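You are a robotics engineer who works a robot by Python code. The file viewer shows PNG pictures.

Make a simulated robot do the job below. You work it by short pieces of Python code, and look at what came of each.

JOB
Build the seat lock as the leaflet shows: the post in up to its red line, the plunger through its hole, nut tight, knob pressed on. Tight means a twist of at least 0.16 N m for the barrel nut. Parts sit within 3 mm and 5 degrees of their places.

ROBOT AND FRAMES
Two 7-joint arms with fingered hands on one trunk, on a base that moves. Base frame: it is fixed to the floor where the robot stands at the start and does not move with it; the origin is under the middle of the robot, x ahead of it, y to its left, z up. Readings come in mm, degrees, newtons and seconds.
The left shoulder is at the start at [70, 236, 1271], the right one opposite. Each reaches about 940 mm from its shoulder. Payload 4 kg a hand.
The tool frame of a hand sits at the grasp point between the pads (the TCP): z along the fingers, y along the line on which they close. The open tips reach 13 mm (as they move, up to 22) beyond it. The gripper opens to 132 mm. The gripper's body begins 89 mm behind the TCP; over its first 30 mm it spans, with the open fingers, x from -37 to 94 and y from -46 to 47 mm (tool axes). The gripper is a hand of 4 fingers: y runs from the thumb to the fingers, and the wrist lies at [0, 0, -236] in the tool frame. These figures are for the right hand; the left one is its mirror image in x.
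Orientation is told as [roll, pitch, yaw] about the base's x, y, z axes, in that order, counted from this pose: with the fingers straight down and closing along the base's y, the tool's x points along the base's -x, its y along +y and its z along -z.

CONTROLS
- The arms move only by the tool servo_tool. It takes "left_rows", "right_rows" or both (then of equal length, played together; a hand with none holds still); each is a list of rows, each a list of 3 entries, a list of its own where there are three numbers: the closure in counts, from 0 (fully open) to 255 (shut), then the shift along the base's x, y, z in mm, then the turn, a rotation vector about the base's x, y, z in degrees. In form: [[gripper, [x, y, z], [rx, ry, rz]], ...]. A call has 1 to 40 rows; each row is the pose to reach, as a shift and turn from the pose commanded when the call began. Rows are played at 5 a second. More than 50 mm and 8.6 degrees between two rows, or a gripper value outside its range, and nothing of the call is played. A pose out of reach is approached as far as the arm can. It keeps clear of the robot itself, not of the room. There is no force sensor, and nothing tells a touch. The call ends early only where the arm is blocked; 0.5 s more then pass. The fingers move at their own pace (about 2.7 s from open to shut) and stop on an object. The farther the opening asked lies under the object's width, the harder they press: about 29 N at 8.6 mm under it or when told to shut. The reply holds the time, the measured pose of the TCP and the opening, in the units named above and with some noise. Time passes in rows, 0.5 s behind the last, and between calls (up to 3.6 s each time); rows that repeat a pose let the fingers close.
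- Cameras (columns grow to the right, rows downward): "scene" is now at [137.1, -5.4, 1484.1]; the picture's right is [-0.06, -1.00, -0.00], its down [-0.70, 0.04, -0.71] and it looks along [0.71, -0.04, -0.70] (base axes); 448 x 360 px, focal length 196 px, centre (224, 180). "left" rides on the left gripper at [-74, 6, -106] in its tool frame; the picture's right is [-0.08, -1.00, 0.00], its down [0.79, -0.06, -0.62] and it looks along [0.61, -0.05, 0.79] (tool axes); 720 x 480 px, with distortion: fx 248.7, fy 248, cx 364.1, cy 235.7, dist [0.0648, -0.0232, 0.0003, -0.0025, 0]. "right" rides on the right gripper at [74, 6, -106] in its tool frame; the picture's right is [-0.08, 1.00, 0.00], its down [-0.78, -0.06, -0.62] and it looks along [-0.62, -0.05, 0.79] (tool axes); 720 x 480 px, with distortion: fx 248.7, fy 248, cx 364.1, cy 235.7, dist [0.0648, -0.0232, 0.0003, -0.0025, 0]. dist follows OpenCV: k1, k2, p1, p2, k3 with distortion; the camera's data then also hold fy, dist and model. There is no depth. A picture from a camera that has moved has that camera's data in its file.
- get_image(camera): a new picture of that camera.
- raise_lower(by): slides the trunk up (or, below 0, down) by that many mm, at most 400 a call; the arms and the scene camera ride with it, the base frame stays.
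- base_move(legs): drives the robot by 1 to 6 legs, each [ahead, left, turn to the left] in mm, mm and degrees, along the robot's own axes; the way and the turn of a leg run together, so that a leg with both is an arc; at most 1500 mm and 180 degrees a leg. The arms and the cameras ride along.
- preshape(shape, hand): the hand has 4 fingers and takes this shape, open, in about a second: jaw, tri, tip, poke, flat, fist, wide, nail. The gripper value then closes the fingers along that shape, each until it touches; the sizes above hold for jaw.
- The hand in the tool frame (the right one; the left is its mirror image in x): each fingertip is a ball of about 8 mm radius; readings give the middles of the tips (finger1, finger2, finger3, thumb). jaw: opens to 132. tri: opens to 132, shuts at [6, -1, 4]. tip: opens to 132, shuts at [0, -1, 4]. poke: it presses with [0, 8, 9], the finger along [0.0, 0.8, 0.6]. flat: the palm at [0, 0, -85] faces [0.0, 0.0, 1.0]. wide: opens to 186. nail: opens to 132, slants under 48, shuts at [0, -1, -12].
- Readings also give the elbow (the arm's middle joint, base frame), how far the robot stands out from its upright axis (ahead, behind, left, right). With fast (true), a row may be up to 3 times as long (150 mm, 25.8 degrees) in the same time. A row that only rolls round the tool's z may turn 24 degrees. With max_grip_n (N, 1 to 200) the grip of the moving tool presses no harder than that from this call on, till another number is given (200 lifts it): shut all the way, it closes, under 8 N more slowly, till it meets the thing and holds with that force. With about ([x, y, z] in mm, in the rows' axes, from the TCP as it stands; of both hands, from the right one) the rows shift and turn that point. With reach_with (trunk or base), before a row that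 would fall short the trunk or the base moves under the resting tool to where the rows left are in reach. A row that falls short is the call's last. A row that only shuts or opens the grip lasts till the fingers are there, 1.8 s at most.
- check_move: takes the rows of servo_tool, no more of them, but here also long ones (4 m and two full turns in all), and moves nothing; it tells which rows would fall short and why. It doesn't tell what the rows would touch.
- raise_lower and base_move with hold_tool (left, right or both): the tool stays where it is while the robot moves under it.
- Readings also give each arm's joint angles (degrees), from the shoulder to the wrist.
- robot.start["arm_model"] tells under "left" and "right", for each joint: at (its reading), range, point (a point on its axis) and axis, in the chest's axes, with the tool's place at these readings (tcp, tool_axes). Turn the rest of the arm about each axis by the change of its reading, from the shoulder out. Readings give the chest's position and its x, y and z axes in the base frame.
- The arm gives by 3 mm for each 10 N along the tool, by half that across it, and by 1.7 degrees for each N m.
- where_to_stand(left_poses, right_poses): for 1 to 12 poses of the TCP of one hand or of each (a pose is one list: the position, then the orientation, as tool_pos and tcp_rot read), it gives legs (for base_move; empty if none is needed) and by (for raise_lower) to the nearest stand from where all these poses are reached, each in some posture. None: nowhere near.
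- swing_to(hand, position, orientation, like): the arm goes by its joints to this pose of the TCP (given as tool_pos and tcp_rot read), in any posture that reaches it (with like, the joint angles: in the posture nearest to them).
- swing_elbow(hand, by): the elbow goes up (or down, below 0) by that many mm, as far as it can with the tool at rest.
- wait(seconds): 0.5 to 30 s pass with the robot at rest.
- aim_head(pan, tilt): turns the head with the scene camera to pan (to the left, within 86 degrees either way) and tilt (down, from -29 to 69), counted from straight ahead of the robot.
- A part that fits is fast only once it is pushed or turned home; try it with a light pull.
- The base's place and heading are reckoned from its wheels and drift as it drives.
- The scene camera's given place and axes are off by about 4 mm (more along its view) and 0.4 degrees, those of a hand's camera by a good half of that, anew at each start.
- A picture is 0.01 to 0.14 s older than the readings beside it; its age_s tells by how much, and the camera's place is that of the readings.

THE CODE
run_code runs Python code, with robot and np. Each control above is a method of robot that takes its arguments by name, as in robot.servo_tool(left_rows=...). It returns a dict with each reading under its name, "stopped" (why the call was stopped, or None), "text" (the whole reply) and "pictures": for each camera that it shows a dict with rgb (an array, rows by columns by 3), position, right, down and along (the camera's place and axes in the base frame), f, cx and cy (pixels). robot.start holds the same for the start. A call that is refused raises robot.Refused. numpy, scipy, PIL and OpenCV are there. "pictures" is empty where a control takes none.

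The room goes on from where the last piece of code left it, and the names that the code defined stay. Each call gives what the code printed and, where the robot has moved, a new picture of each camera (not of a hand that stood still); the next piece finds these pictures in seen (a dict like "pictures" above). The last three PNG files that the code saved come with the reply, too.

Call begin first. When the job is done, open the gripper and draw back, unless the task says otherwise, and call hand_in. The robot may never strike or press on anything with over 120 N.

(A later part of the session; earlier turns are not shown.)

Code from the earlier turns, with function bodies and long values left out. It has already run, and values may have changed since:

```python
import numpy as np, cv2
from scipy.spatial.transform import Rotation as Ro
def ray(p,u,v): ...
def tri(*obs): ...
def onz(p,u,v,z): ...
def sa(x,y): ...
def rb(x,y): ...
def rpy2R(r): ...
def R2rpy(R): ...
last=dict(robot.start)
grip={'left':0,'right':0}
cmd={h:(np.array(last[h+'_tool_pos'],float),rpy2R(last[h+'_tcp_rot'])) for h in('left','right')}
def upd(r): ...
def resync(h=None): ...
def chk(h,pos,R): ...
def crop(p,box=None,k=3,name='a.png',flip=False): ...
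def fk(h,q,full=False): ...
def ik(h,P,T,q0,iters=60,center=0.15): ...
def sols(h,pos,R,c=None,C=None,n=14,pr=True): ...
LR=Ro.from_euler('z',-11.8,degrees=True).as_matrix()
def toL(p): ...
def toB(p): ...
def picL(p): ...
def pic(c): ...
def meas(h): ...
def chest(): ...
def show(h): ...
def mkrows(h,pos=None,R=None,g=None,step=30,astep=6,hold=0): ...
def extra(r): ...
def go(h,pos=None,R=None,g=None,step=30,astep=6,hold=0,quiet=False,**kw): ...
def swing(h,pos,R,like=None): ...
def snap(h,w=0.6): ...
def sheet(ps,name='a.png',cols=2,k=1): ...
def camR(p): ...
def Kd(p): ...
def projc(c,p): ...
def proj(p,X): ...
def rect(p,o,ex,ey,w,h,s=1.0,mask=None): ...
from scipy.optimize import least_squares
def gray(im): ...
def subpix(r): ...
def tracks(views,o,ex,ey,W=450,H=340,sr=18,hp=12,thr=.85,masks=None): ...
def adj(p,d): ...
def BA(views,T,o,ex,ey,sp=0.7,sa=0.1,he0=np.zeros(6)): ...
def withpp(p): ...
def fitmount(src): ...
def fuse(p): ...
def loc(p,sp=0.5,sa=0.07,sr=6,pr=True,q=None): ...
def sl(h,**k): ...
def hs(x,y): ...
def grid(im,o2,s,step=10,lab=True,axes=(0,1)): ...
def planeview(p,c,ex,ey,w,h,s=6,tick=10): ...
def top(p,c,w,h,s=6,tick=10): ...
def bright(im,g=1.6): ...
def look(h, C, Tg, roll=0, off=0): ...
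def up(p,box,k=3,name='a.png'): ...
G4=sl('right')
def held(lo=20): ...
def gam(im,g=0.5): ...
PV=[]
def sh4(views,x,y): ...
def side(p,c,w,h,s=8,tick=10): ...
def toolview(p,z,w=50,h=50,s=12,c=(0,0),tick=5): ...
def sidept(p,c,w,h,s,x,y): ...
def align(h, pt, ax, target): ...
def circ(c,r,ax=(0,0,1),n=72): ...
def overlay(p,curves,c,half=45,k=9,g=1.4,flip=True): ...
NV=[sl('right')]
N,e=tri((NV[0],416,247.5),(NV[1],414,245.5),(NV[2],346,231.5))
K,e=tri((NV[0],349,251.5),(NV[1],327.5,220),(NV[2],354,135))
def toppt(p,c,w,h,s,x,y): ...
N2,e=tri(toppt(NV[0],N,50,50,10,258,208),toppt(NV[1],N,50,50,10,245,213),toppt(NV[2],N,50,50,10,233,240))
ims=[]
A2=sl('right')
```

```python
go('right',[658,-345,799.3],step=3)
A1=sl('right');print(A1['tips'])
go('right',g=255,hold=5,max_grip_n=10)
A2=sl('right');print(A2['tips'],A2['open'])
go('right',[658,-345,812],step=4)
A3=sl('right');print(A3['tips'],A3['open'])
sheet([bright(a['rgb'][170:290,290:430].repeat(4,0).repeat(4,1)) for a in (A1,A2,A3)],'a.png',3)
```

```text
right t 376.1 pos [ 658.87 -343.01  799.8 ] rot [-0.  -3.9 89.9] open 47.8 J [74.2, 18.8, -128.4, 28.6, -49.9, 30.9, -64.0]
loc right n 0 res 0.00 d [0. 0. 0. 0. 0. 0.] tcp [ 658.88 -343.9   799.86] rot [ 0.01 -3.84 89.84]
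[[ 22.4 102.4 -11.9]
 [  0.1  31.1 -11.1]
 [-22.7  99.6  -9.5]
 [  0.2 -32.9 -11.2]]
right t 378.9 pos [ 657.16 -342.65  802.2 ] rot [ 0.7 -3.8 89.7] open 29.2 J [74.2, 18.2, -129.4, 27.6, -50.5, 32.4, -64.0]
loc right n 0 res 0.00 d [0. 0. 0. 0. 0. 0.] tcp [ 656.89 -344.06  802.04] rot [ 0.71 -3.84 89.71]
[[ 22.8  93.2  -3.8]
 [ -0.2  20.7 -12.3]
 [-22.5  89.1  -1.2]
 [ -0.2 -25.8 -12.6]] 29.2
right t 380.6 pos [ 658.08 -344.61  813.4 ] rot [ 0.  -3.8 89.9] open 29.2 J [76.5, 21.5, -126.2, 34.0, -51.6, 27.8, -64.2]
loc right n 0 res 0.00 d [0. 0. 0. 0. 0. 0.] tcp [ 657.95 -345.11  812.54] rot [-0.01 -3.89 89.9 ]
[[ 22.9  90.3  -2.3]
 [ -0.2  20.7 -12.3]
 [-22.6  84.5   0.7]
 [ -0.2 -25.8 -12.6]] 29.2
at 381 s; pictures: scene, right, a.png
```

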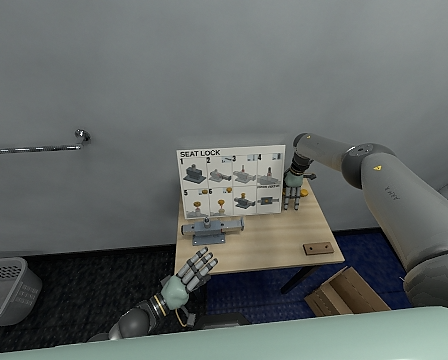

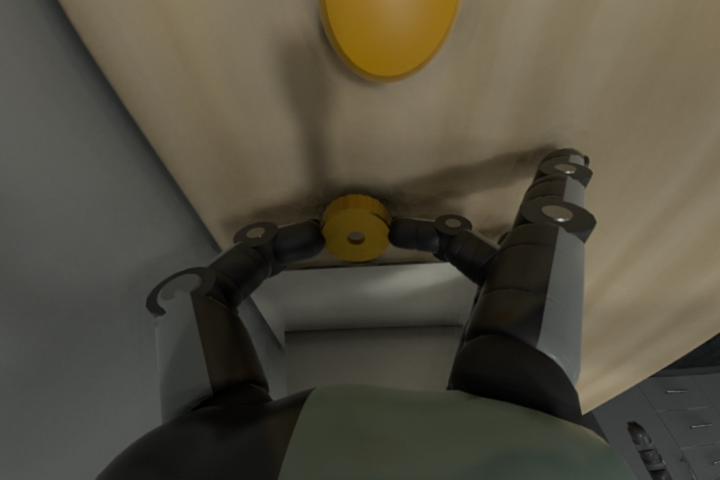

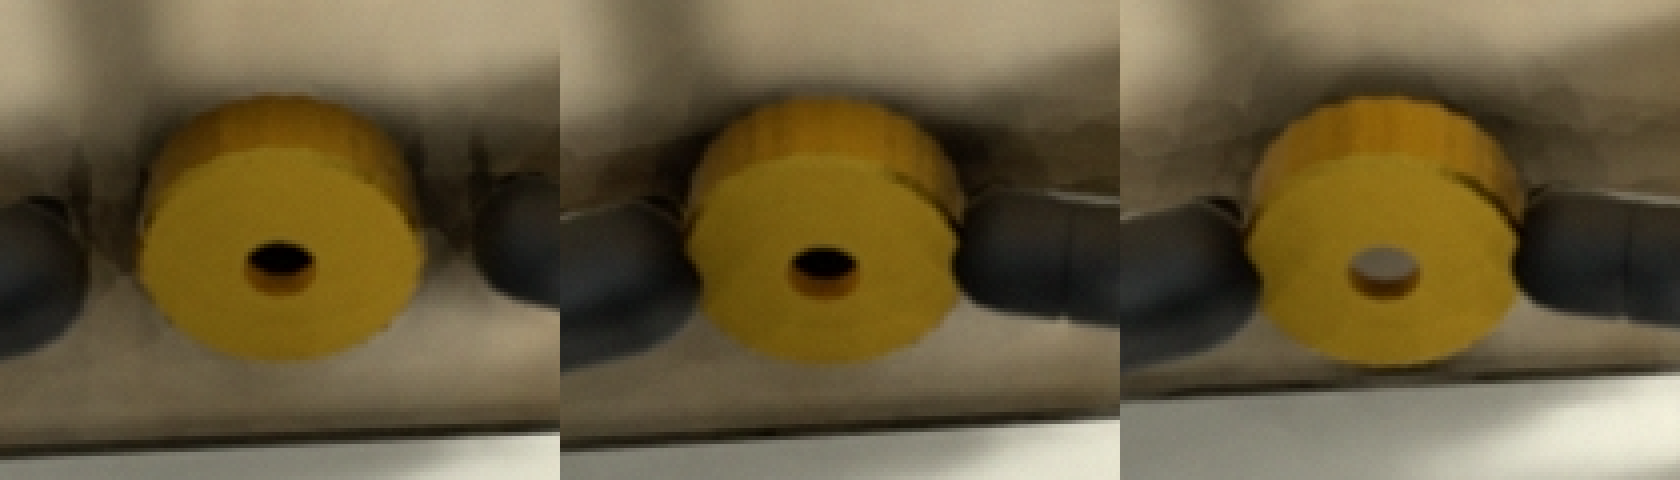

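```python
GG=[]
for p,o in [([650,-355,830],None),([520,-355,845],None),([470,-220,900],[0,-4,45]),([470,-90,950],[0,-4,0]),([486.5,24,950],None)]:
    r=go('right',p,o,step=8,astep=3)
    GG.append(pic('right'))
    if r['bad'] or last['right_opening']<20: break
sheet([bright(g['rgb'][180:280,310:410]) for g in GG],'a.png',5,3)
A1=sl('right');B1=sl('left')
sheet([side(b,[486.1,23.1,945],70,70,11) for b in(B1,A1)],'b.png',2)
```

```text
right t 382.3 pos [ 650.   -353.86  829.8 ] rot [-0.1 -3.8 90. ] open 29.2 J [79.5, 26.4, -124.0, 42.0, -53.2, 23.9, -64.2]
right t 386.3 pos [ 519.55 -354.85  845.2 ] rot [-0.1 -3.8 90. ] open 28.7 J [84.1, 50.8, -119.7, 86.1, -53.1, 1.5, -54.1]
right t 390.9 pos [ 469.53 -219.11  899.9 ] rot [ 0.3 -3.8 44.5] open 27.8 J [85.0, 46.7, -109.9, 109.6, -64.9, -11.9, 16.1]
right t 395.0 pos [470.99 -87.23 951.1 ] rot [-0.2 -3.5 -0.3] open 28.0 J [91.0, 24.2, -109.3, 108.1, -71.4, -8.6, 83.3]
right t 399.0 pos [486.38  23.97 949.1 ] rot [-0.2 -3.5 -0.3] open 28.0 J [91.8, 5.4, -110.0, 92.9, -70.0, -2.9, 87.6]
loc right n 63 res 0.06 d [-0.51 -0.24 -0.62  0.01 -0.04  0.01] tcp [486.5   22.79 949.83] rot [-0.22 -3.58 -0.32]
loc left n 90 res 0.11 d [ 0.52  0.83 -1.38  0.01 -0.01  0.03]
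at 400 s; pictures: scene, right, a.png, b.png
```

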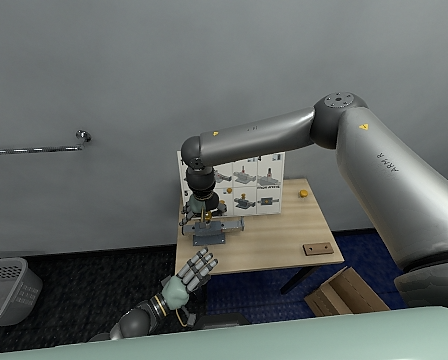

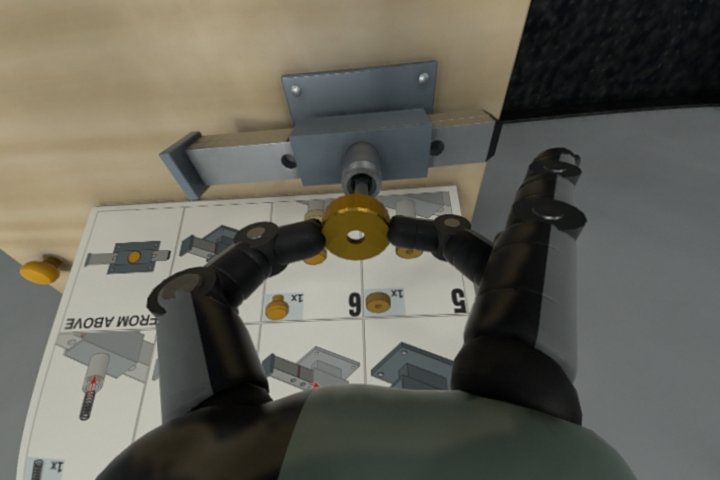

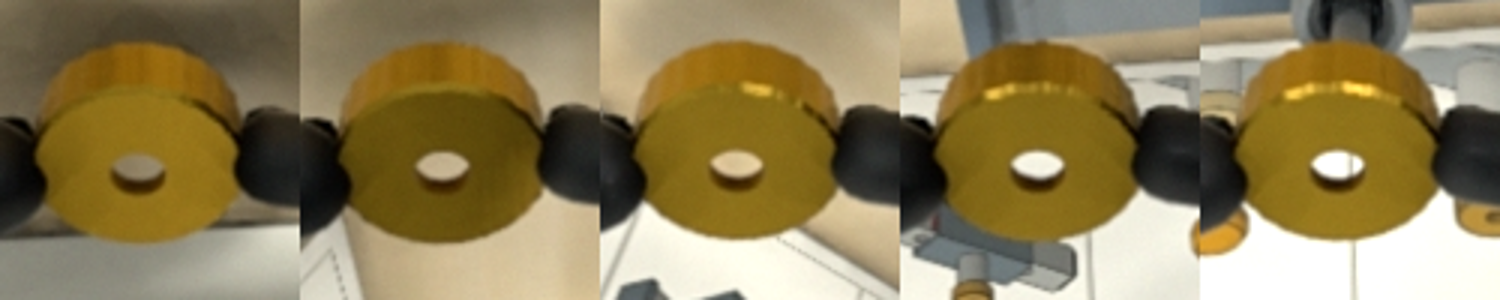

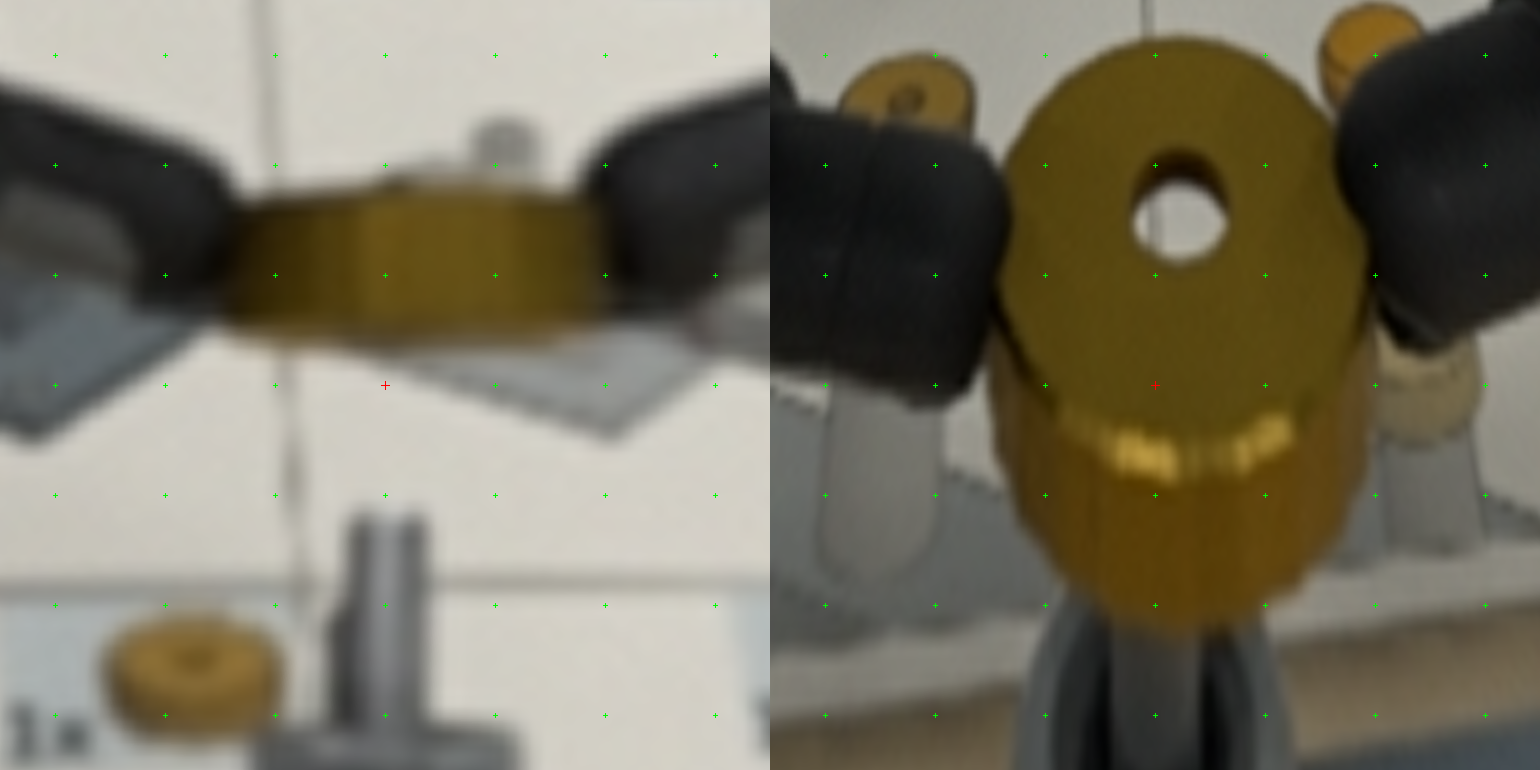

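```python
from scipy.ndimage import map_coordinates
def yel(im):
    im=im.astype(np.float32);return (im[...,0]-im[...,2])/(im.sum(2)+30)*300
def lum(im): return im.astype(np.float32).mean(2)
def edges(p,F,X,Xo,sr=2.5,sign=0):
    # X: edge points, Xo: points just outside; returns measured image points and normals
    u=proj(p,X);n=Xo-u if Xo.shape[1]==2 else proj(p,Xo)-u;n/=np.linalg.norm(n,axis=1,keepdims=True)
    t=np.arange(-sr-.5,sr+.51,.1);S=u[:,None]+n[:,None]*t[None,:,None]
    v=map_coordinates(F,[S[...,1],S[...,0]],order=3,mode='nearest');g=v[:,10:]-v[:,:-10];tt=t[5:-5]
    g=np.abs(g) if sign==0 else g*sign
    i=g.argmax(1);return u+n*tt[i][:,None],n,g.max(1)*((i>0)&(i<len(tt)-1))
def frame(x):
    ax=np.array([np.tan(np.radians(x[3])),np.tan(np.radians(x[4])),1]);ax/=np.linalg.norm(ax)
    u=np.array([1.,0,0]);u-=ax*(u@ax);u/=np.linalg.norm(u);return np.array(x[:3]),u,np.cross(ax,u),ax
def ring(x,r,dz,a0,a1,n=16):
    c,u,v,ax=frame(x);t=np.radians(np.linspace(a0,a1,n));return c+ax*dz+r*(np.cos(t)[:,None]*u+np.sin(t)[:,None]*v)
def nrm2(p,X):
    u=proj(p,X);t=np.gradient(u,axis=0);return u+np.c_[t[:,1],-t[:,0]]
def fitcurves(x0,model,prior,it=4,sr=3):
    x=np.array(x0,float)
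    for k in range(it):
        M=[]
        for p,F,X,th in model(x):
            e,n,g=edges(p,F,X,nrm2(p,X),sr if k<2 else 1.5);M.append((e,n,(g>th)*1.))
        def f(y): return np.concatenate([((proj(p,X)-e)*n).sum(1)*w/.3 for (p,F,X,th),(e,n,w) in zip(model(y),M)]+[(y-np.array(x0))/np.array(prior)])
        r=least_squares(f,x,loss='soft_l1');x=r.x
    print('fit',x,'rms px %.2f'%(np.median(np.abs(r.fun))*.3),'sd',np.sqrt(np.diag(np.linalg.inv(r.jac.T@r.jac))));return x
def az(p,c): d=p['position']-np.array(c[:3]);return np.degrees(np.arctan2(d[1],d[0]))
def nutfit(A,B,x0,H=13,hole=True):
    YA,YB,LA=yel(A['rgb']),yel(B['rgb']),lum(A['rgb']);a=az(A,x0);b=az(B,x0)
    def model(x):
        l=[(A,YA,ring(x,16.4,0,a+130,a+230),10),(A,YA,ring(x,17,-H+.3,a-65,a+65),10),
           (B,YB,ring(x,16.5,0,b-50,b+50) if B['position'][2]<x0[2] else ring(x,16.5,0,b+130,b+230),10),(B,YB,ring(x,16.7,-H,b+130,b+230) if B['position'][2]<x0[2]-H else ring(x,16.7,-H,b-50,b+50),10)]
        if hole: l.append((A,LA,ring(x,4.3,0,0,345,24),8))
        return l
    x=fitcurves(x0,model,[3,3,3,4,4])
    cs=[ring(x,16.5,0,0,360,72),ring(x,17,-H,0,360,72),ring(x,4.3,0,0,360,24)]
    sheet([overlay(A,cs,x[:3],g=1.3,half=45),overlay(B,cs,x[:3],g=1,half=27,k=15)],'a.png',2);return x
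c0,e=tri(sidept(A1,[486.1,23.1,945],70,70,11,410,207),sidept(B1,[486.1,23.1,945],70,70,11,412,198));print(c0,e)
xn=nutfit(A1,B1,[*c0,0,0])
```

```text
[485.18  20.85 961.92] [0.08, 0.08]
fit [485.85  20.93 961.78  -4.54   2.07] rms px 0.15 sd [0.08 0.06 0.08 0.31 0.53]
at 400 s; pictures: a.png
```

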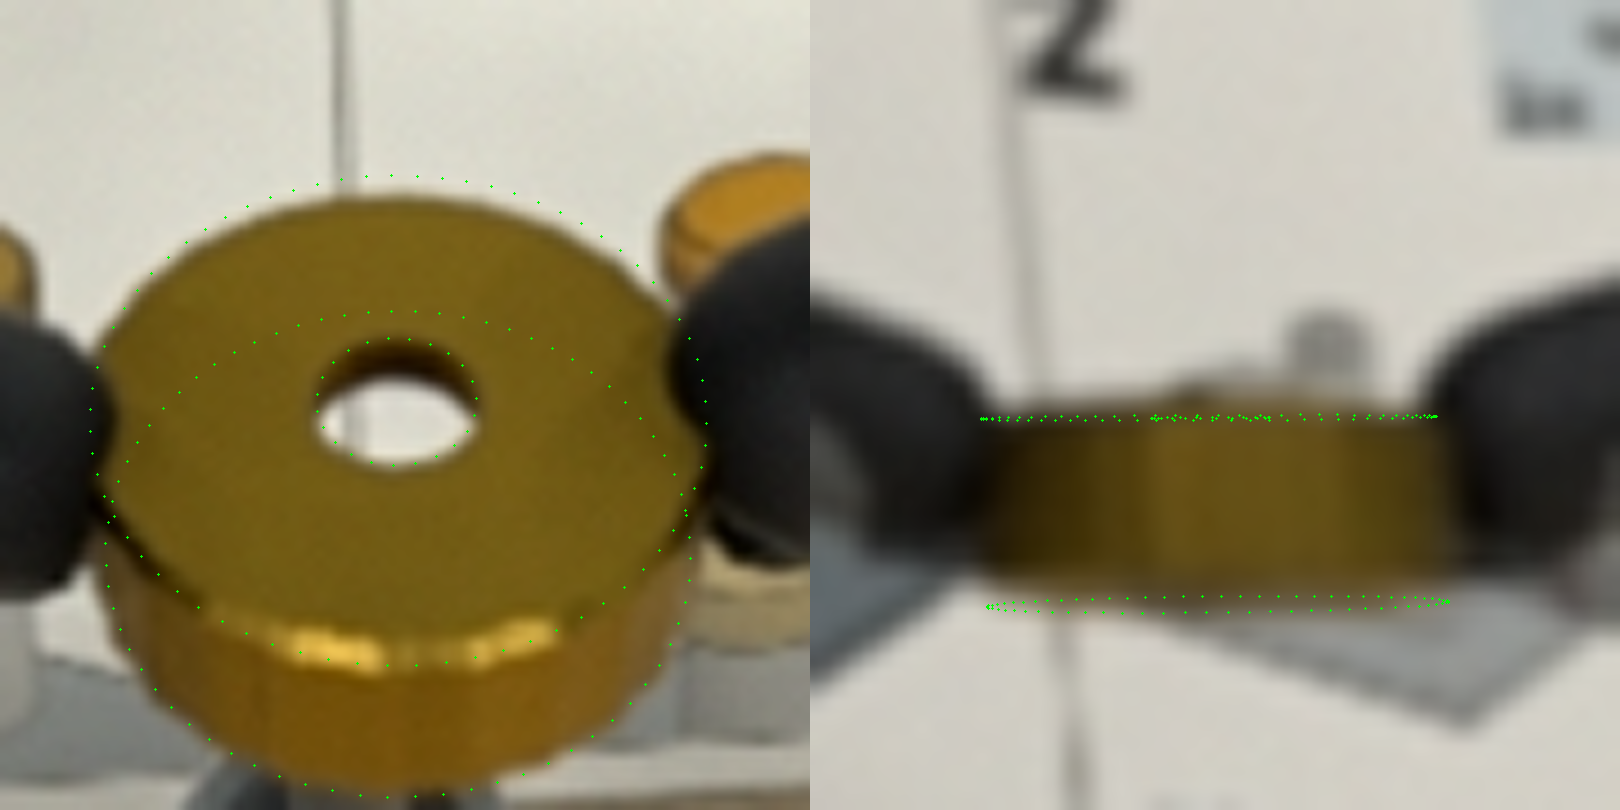

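```python
def lg(im): return np.log(lum(im)+10)*50
def model0(x):
    y=[x[0],x[1],x[2],0,0];l=[]
    for p in (NV[0],NV[1],NV[2]):
        a=az(p,y);Y=yel(p['rgb']);l+=[(p,Y,ring(y,x[3],0,a+125,a+235),5),(p,Y,ring(y,x[4],-x[5],a-60,a+60),5),(p,Y,ring(y,x[4],-x[5]/2,a+85,a+95,3),5),(p,Y,ring(y,x[4],-x[5]/2,a-95,a-85,3),5)]
    return l
print(fitcurves([*N2,16,17,13],model0,[1,1,1,2,2,2]))
def nutfit(A,B,x0,H=13,Rt=16,hole=True,sr=3):
    LA,LB,YA=lum(A['rgb']),lum(B['rgb']),yel(A['rgb']);a=az(A,x0);b=az(B,x0)
    def model(x):
        l=[(A,LA,ring(x,Rt,0,a+135,a+225),10),(A,YA,ring(x,17,-H+.2,a-65,a+65),10),
           (B,LB,ring(x,Rt,0,b+20,b+55,8),10),(B,LB,ring(x,16.7,-H,b+125,b+150,8),10)]
        if hole: l.append((A,YA,ring(x,4.3,0,a-70,a+70,12),8));l.append((A,lg(A['rgb']),ring(x,4.3,0,a+130,a+230,12),5))
        return l
    x=fitcurves(x0,model,[3,3,3,4,4],sr=sr)
    cs=[ring(x,Rt,0,0,360,72),ring(x,17,-1,0,360,72),ring(x,17,-H,0,360,72),ring(x,4.3,0,0,360,24)]
    sheet([overlay(A,cs,x[:3],g=1.3,half=45),overlay(B,cs,x[:3],g=1,half=27,k=15)],'a.png',2);return x
xn=nutfit(A1,B1,[*c0,3,1])
```

```text
fit [ 658.04 -345.2   810.57   17.01   17.17    9.55] rms px 0.20 sd [0.11 0.11 0.52 0.41 0.09 0.56]
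[ 658.04 -345.2   810.57   17.01   17.17    9.55]
fit [486.41  21.24 961.24  -0.89   3.08] rms px 0.21 sd [0.13 0.09 0.14 0.35 0.69]
at 400 s; pictures: a.png
```

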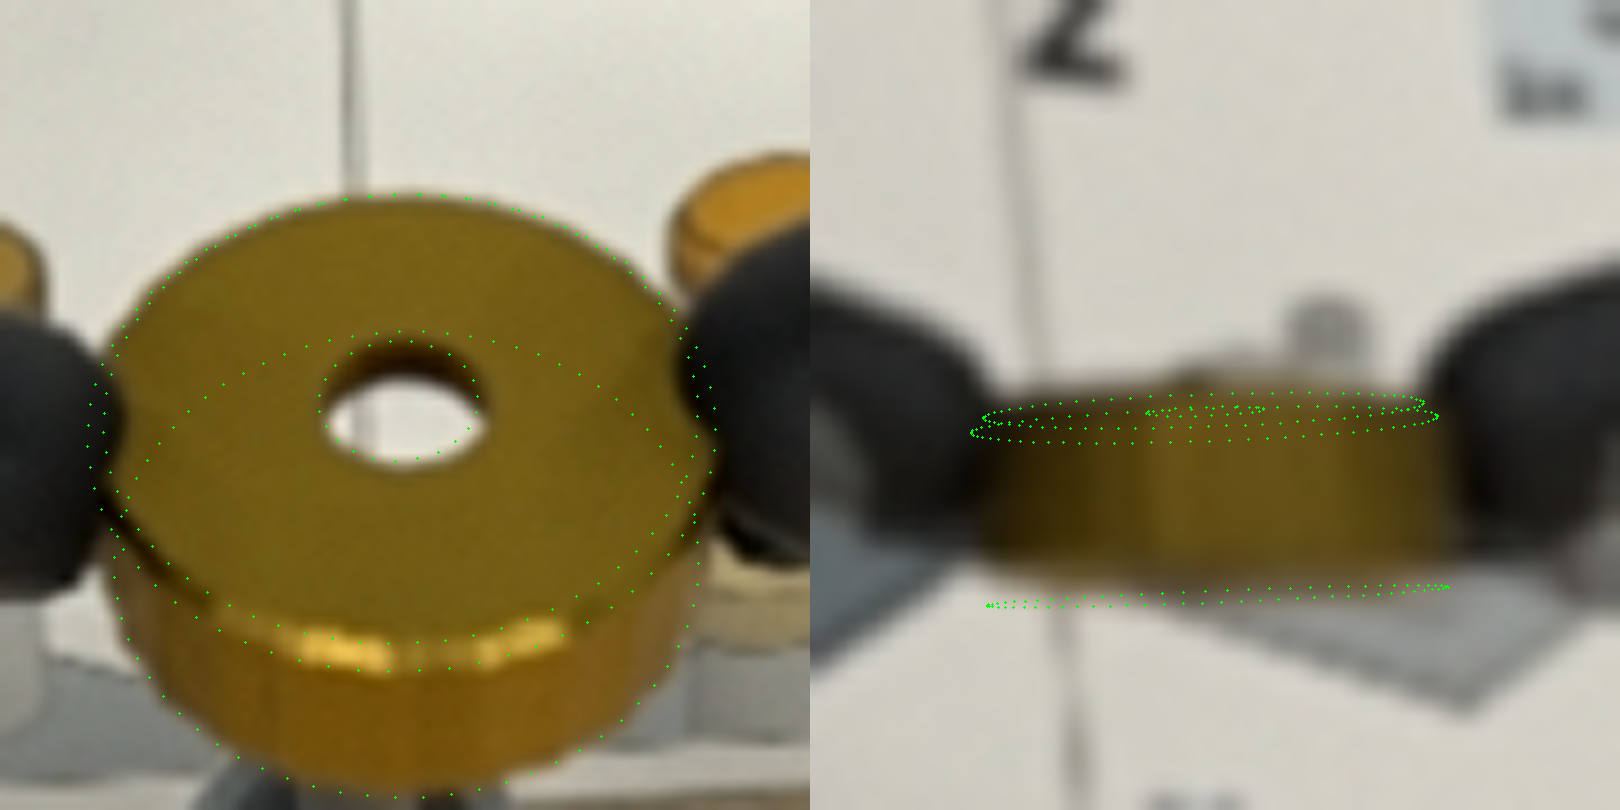

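```python
xn=np.array([485.7,21.1,962.2,1.0,2.0]);c,u,v,ax=frame(xn)
P,R=align('right',c,ax,[486.1,23.0,939]);print(P,R2rpy(R))
go('right',P+[0,0,12],R,step=3,astep=1)
A0=sl('right');B0=sl('left')
go('right',P,R,step=2)
A1=sl('right');B1=sl('left')
cs=[circ([486.1,23,933],3)]
sheet([overlay(A1,cs,[486,23,935],g=1.3,half=45),side(B1,[486.1,23.1,930],54,54,15),overlay(A0,cs,[486,23,945],g=1.3,half=45),side(B0,[486.1,23.1,935],54,54,15)],'a.png',2)
```

```text
[487.11  26.32 926.92] [ 2.01 -5.   -0.16]
right t 401.3 pos [486.56  27.48 940.3 ] rot [ 1.8 -4.5 -0.4] open 28.0 J [90.4, 6.5, -110.4, 93.6, -67.6, -5.4, 87.1]
loc right n 66 res 0.06 d [-0.98 -0.66  0.65  0.01 -0.01  0.04] tcp [486.8   25.66 938.71] rot [ 1.74 -4.44 -0.43]
loc left n 87 res 0.12 d [ 0.48  0.8  -1.36  0.01 -0.01  0.03]
right t 404.0 pos [486.69  25.87 925.8 ] rot [ 1.7 -4.5 -0.4] open 28.0 J [89.1, 6.2, -111.2, 92.6, -66.7, -6.4, 86.4]
loc right n 62 res 0.05 d [-0.21 -0.01 -0.01  0.01  0.03 -0.01] tcp [486.29  25.81 926.11] rot [ 1.74 -4.45 -0.42]
loc left n 84 res 0.12 d [ 0.48  0.75 -1.34 -0.   -0.01  0.04]
at 405 s; pictures: scene, right, a.png
```

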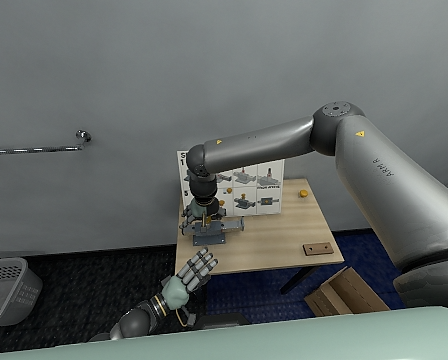

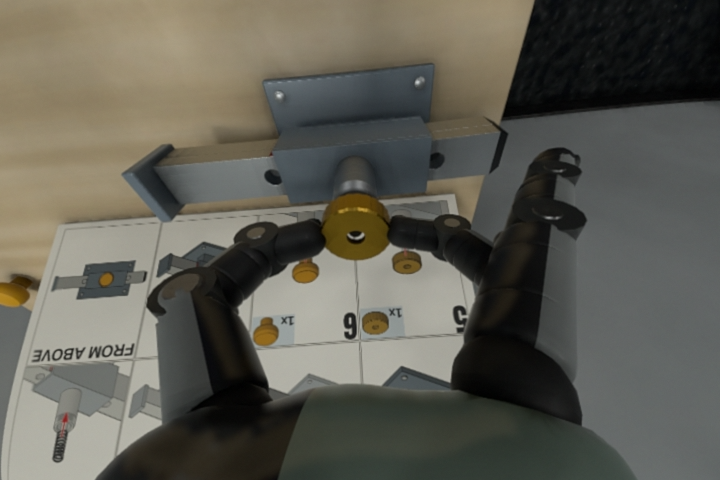

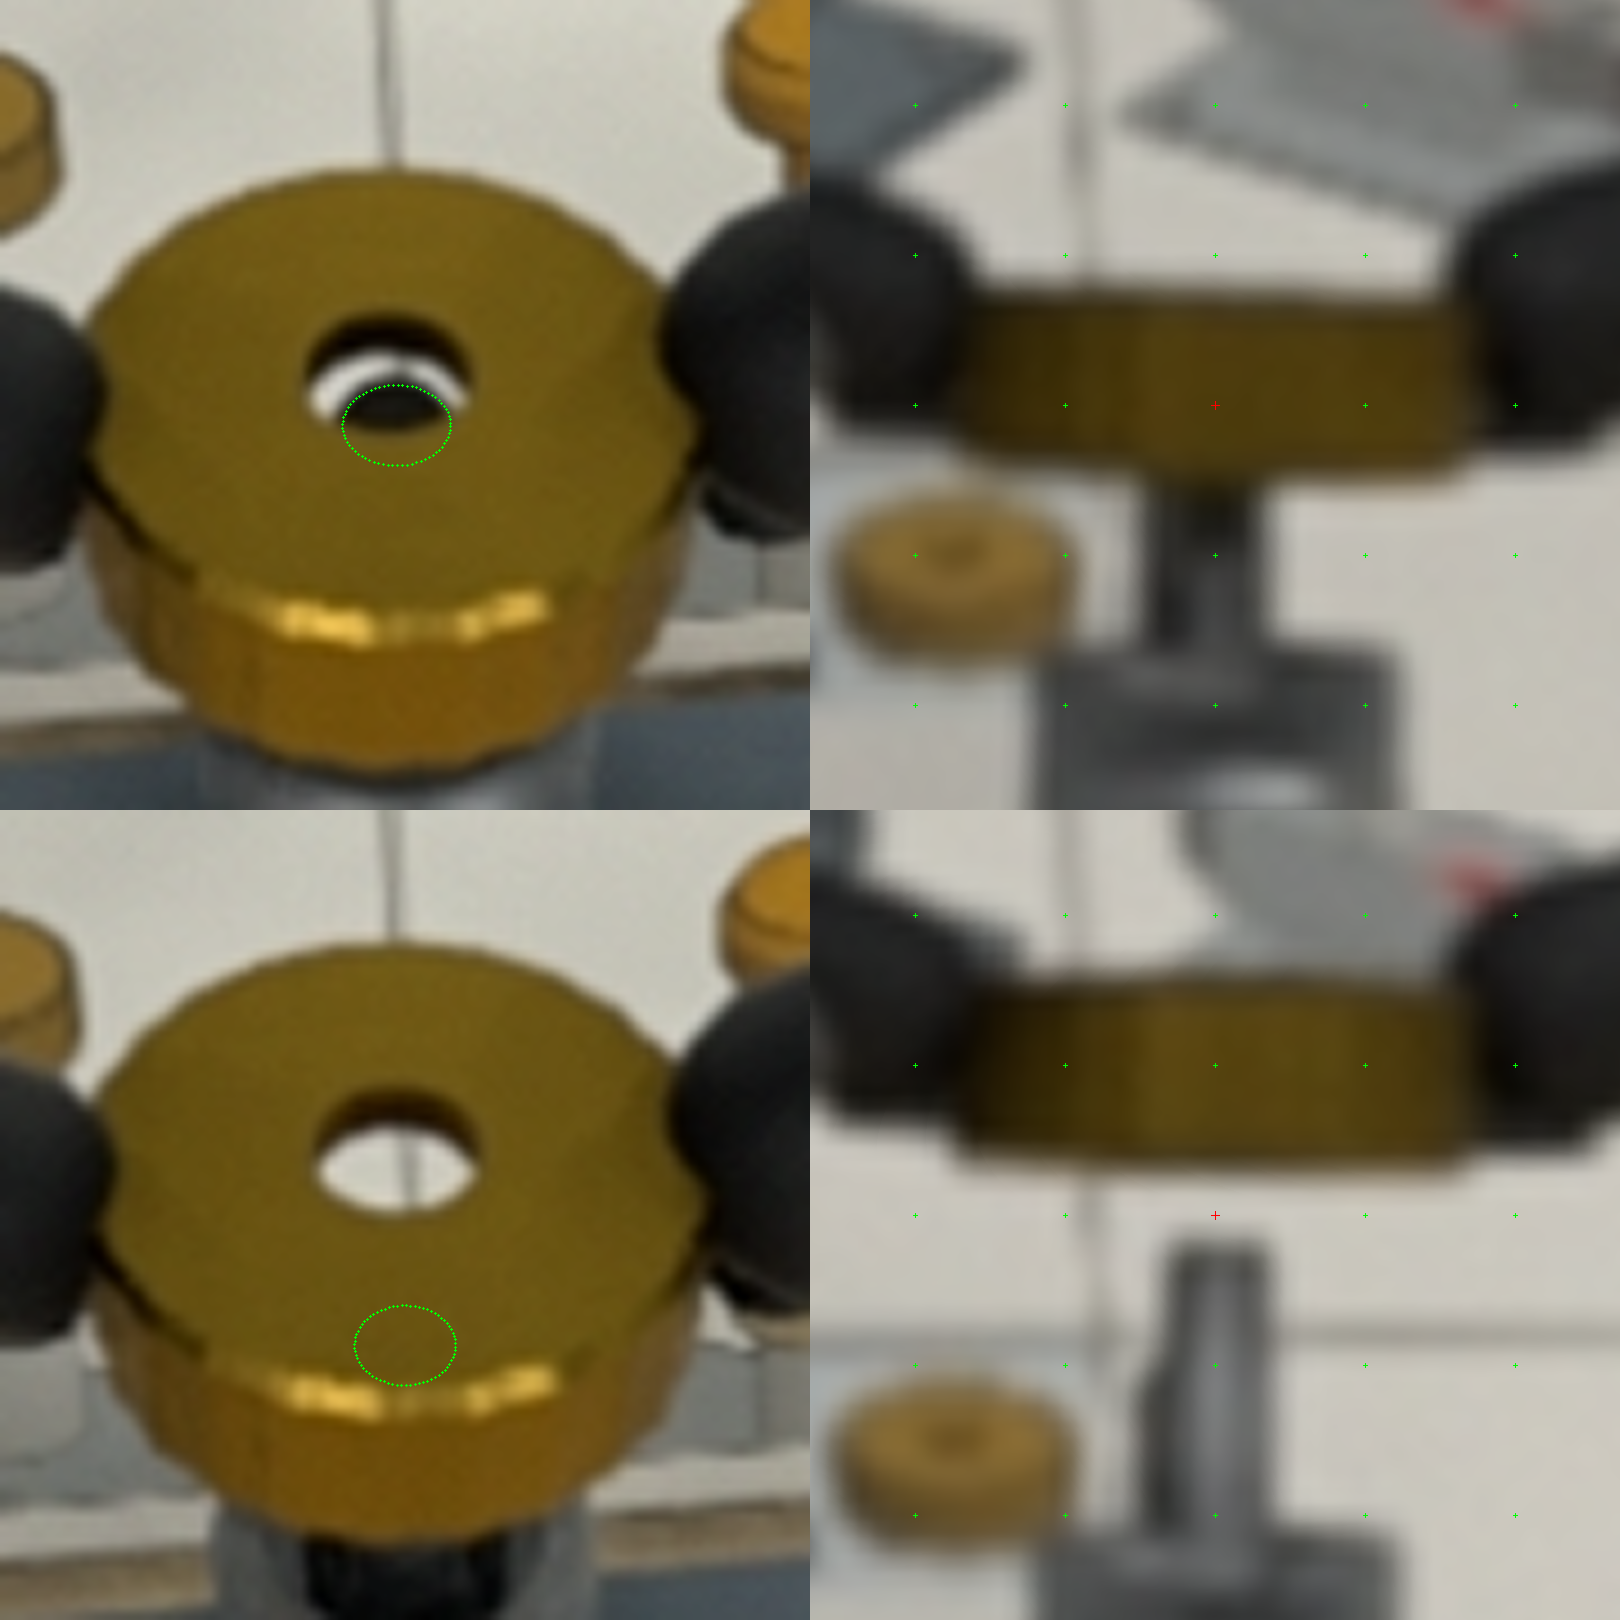

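```python
P,R=align('right',np.array([485.8,23.05,937.5]),frame([0,0,0,0,-0.9])[3],[486.15,23.05,933]);print(P,R2rpy(R))
go('right',P,R,step=1)
A0=sl('right');B0=sl('left')
go('right',P+[0,0,-7],R,step=1)
A1=sl('right');B1=sl('left')
def sideL(B,zc=918,s=15): return planeviewT(B,zc,s)
def planeviewT(B,zc,s):
    im=side(B,[486.15,23.1,zc],54,40,s,tick=100)
    for z in range(int(zc-20),int(zc+20)+1):
        y=int(round((zc+20-z)*s));cv2.line(im,(0,y),(22 if z%5==0 else 8,y),(0,255,0),1)
        if z%5==0: cv2.putText(im,str(z),(25,y+5),0,.55,(0,255,0),1)
    return im
def duo(A,B,zc=918): return np.hstack([overlay(A,[],A['tv']+[0,0,8],g=1.3,half=50,k=6),sideL(B,zc)])
sheet([duo(A0,B0),duo(A1,B1)],'a.png',1)
```

```text
[487.46  26.16 922.37] [ 1.1  -5.   -0.08]
right t 406.5 pos [487.49  25.02 922.2 ] rot [ 1.3 -4.9 -0.4] open 28.0 J [88.8, 5.7, -111.6, 92.2, -66.8, -7.0, 86.5]
loc right n 63 res 0.07 d [-0.06 -0.48 -0.03  0.03 -0.05 -0.06] tcp [486.46  24.97 922.03] rot [ 1.16 -4.85 -0.36]
loc left n 82 res 0.11 d [ 0.47  0.73 -1.31 -0.   -0.01  0.04]
right t 409.6 pos [486.76  25.58 914.5 ] rot [ 1.3 -4.9 -0.3] open 28.0 J [88.0, 5.5, -112.0, 91.5, -66.3, -7.5, 86.1]
loc right n 62 res 0.05 d [-0.11 -0.77 -0.08  0.04 -0.05  0.01] tcp [486.22  25.34 914.52] rot [ 1.16 -4.85 -0.38]
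loc left n 76 res 0.11 d [ 0.42  0.73 -1.25  0.   -0.01  0.05]
at 411 s; pictures: scene, right, a.png
```

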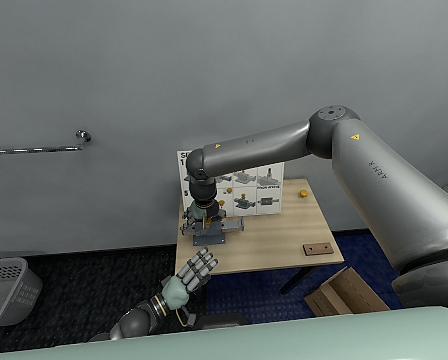

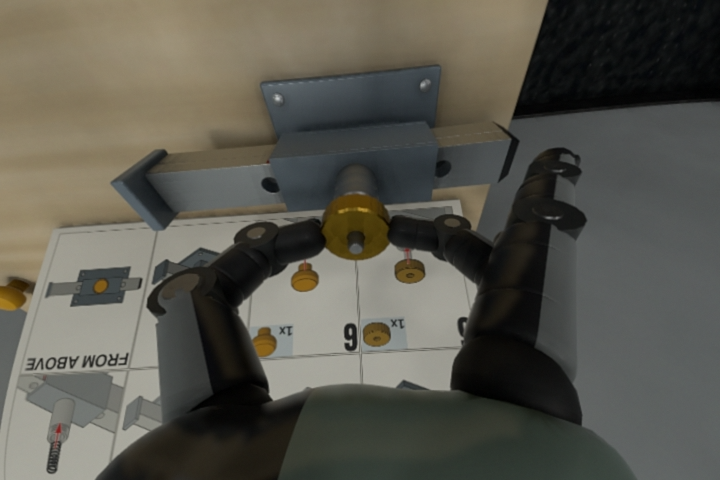

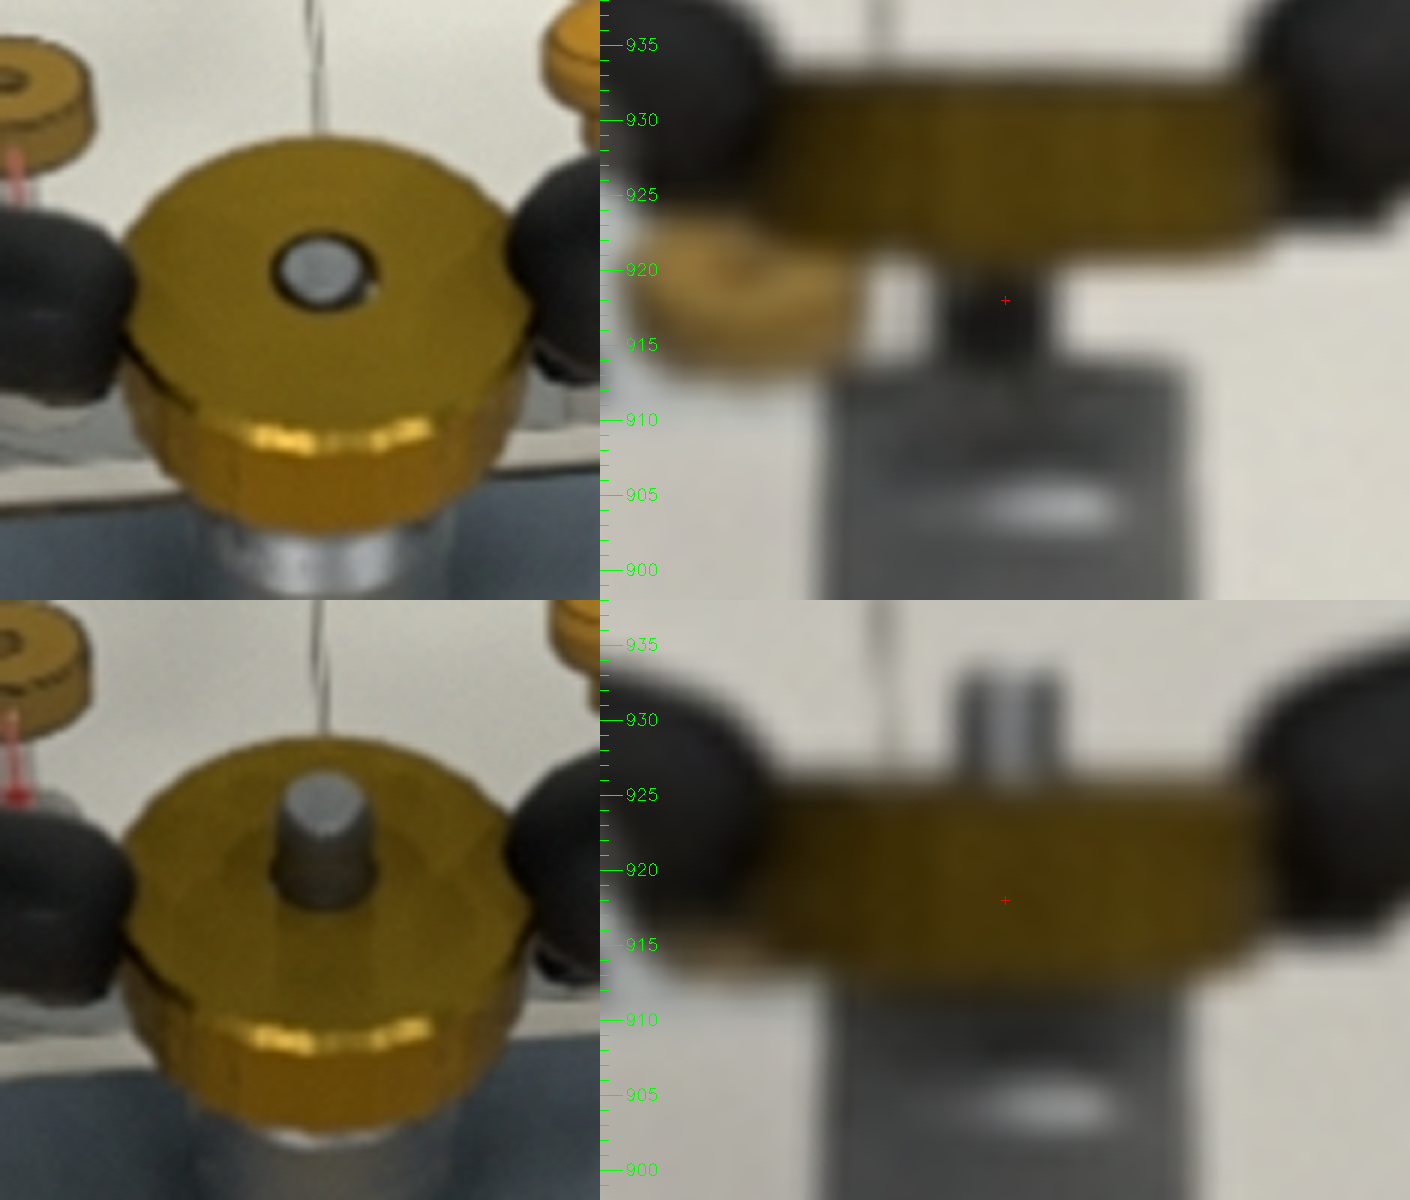

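```python
def nutz(B,offs=(-9,-7,7,9,11),zr=(912,929)):
    c=np.array([486.15,23.1,0]);d=c-B['position'];d[2]=0;d/=np.linalg.norm(d);e=np.array([d[1],-d[0],0]);L=lum(B['rgb']);out=[]
    z=np.arange(zr[0]-.5,zr[1]+.5,.05)
    for o in offs:
        uv=proj(B,c+e*o+z[:,None]*np.array([0,0,1.]));v=map_coordinates(L,[uv[:,1],uv[:,0]],order=3);g=v[20:]-v[:-20];out.append(z[10:-10][g.argmax()])
    return np.round(out,1)
print(nutz(B1))
ims=[]
for i in range(3):
    go('right',cmd['right'][0]+[0,0,-1.5],step=.75,quiet=True)
    A=sl('right',pr=False);B=sl('left',pr=False,w=0);print('cmd z %.1f'%cmd['right'][0][2],'tcp',A['tv'],'nut',nutz(B),A['open']);ims.append(duo(A,B))
sheet(ims,'a.png',1,.8)
```

```text
[926.4 926.4 926.4 926.4 926.4]
Traceback (most recent call last):
  File "code65", line 12, in <module>
    A=sl('right',pr=False);B=sl('left',pr=False,w=0);print('cmd z %.1f'%cmd['right'][0][2],'tcp',A['tv'],'nut',nutz(B),A['open']);ims.append(duo(A,B))
                             ~~^^^^^^^^^^^^^^^^^^^^^
  File "code17", line 48, in sl
    def sl(h,**k): return loc(snap(h),**k)
                          ~~~^^^^^^^^^^^^^
TypeError: loc() got an unexpected keyword argument 'w'
at 412 s; pictures: scene
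```

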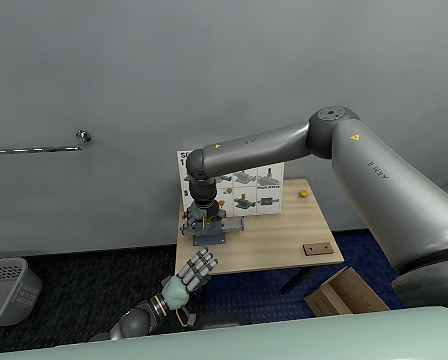

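```python
def both(tag=''):
    A=loc(snap('right'),pr=False);B=loc(snap('left',0),pr=False)
    print(tag,'cmd',cmd['right'][0],'tcp',A['tv'],'rot',R2rpy(A['Rv']),'nut',nutz(B),'open',A['open']);return A,B
ims=[]
for i in range(3):
    if i: go('right',cmd['right'][0]+[0,0,-1.5],step=.75,quiet=True)
    A,B=both();ims.append(duo(A,B))
sheet(ims,'a.png',1,.8)
```

```text
cmd [487.46  26.16 913.87] tcp [486.33  25.37 913.59] rot [ 1.16 -4.86 -0.39] nut [925.1 924.9 924.9 924.8 924.7] open 28.0
 cmd [487.46  26.16 912.37] tcp [486.52  25.38 912.14] rot [ 1.13 -4.86 -0.39] nut [923.4 923.5 923.7 923.6 923.7] open 28.0
 cmd [487.46  26.16 910.87] tcp [486.5   25.29 911.42] rot [ 1.16 -4.84 -0.38] nut [923.6 923.5 923.7 923.7 923.8] open 28.4
at 415 s; pictures: scene, a.png
```

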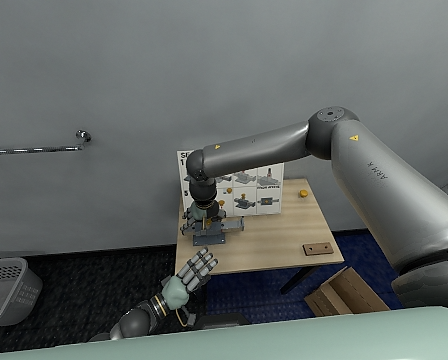

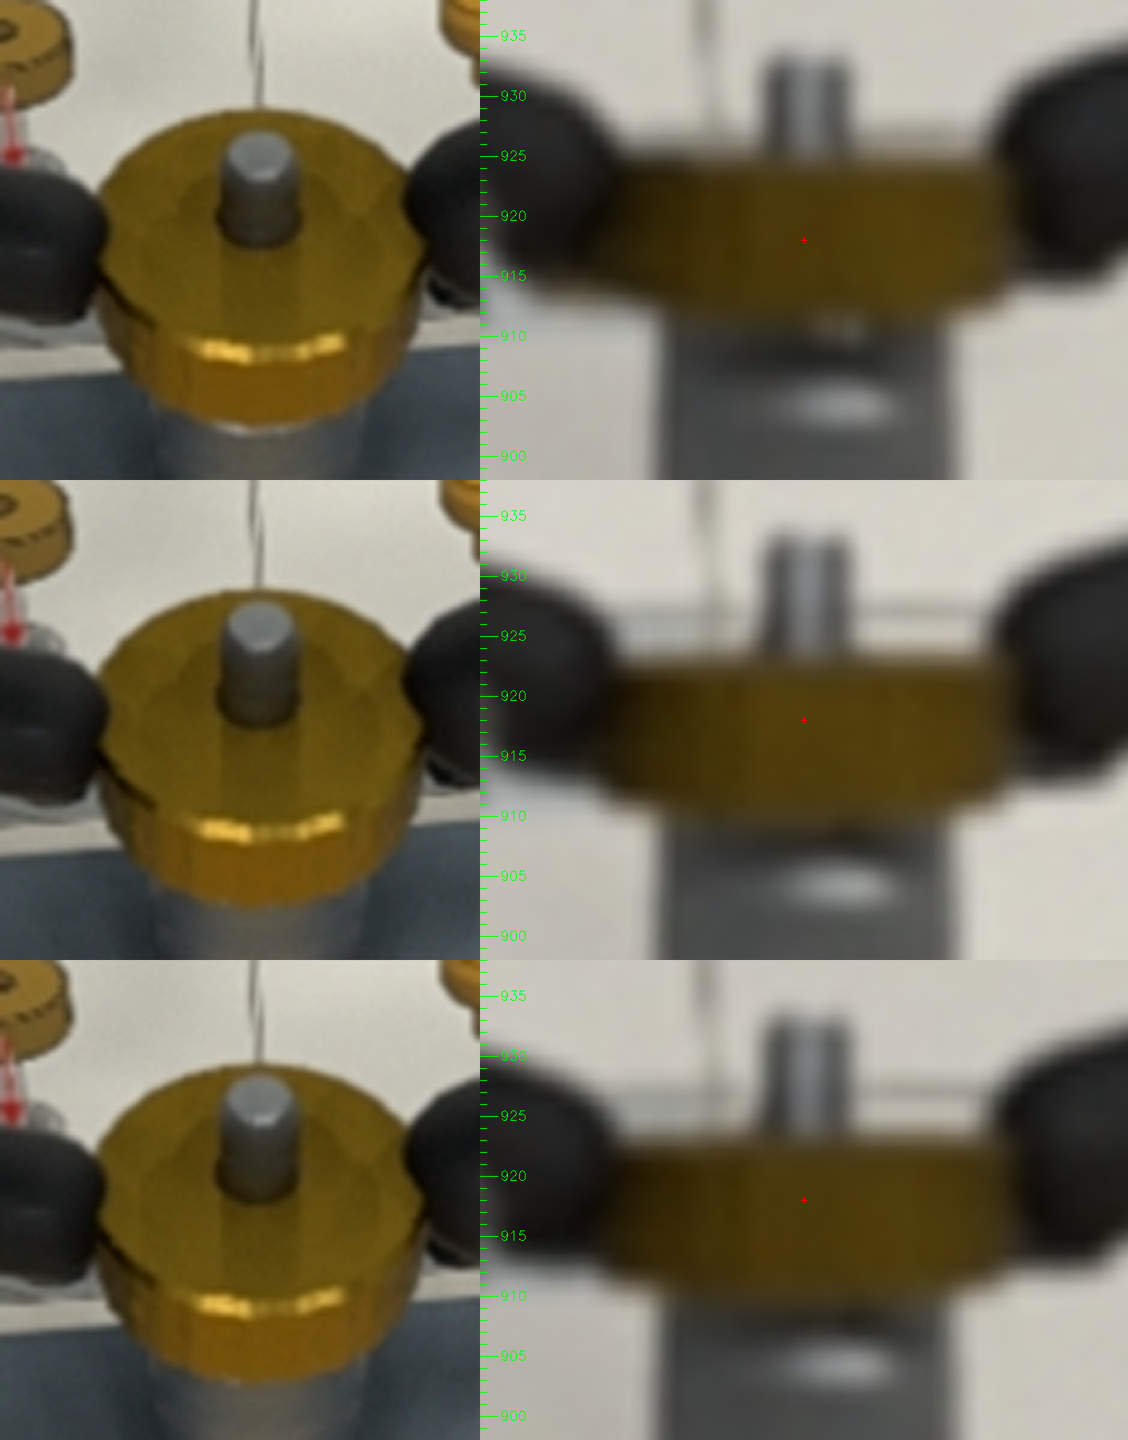

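```python
def twist(deg,c,dz=0,astep=6,g=None,hold=0,**kw):
    h='right';P0,R0_=cmd[h];n=int(np.ceil(abs(deg)/astep));rows=[];g=grip[h] if g is None else g;c=np.array([c[0],c[1],P0[2]])
    for i in range(1,n+1):
        D=Ro.from_euler('z',deg*i/n,degrees=True).as_matrix();P=c+D@(P0-c)+[0,0,dz*i/n]
        rows.append([int(g),(LR@(P-P0)).tolist(),[0,0,deg*i/n]])
    r=upd(robot.servo_tool(right_rows=rows+[rows[-1]]*hold,**kw));grip[h]=g;ex=extra(r)
    if ex: print('NOTE',ex)
    if r['stopped'] or any('out of reach' in e for e in ex): print('STOPPED',r['stopped']);resync(h);r['bad']=True
    else: cmd[h]=(P,D@R0_);r['bad']=False
    return r
CC=np.array([487.1,23.9])
ims=[]
for i in range(3):
    r=twist(-25,CC,-0.3,astep=4);A,B=both();ims.append(duo(A,B))
    if r['bad']: break
show('right');sheet(ims,'a.png',1,.8)
```

```text
cmd [488.38  25.79 910.57] tcp [487.43  24.97 911.12] rot [  0.93  -4.95 -25.1 ] nut [923.6 923.4 923.7 923.5 923.5] open 28.3
 cmd [489.06  25.07 910.27] tcp [487.99  24.4  910.71] rot [  0.79  -4.71 -50.1 ] nut [923.8 923.5 923.4 923.4 927.5] open 27.8
 cmd [489.37  24.13 909.97] tcp [488.35  23.65 909.76] rot [  1.    -4.89 -75.11] nut [927.6 927.  912.  918.9 923.6] open 28.3
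right t 422.4 pos [489.37  24.8  910.9 ] rot [  0.9  -4.9 -75. ] open 28.3 J [85.2, 1.1, -108.7, 83.2, -74.8, -5.4, 157.8]
at 422 s; pictures: scene, right, a.png
```

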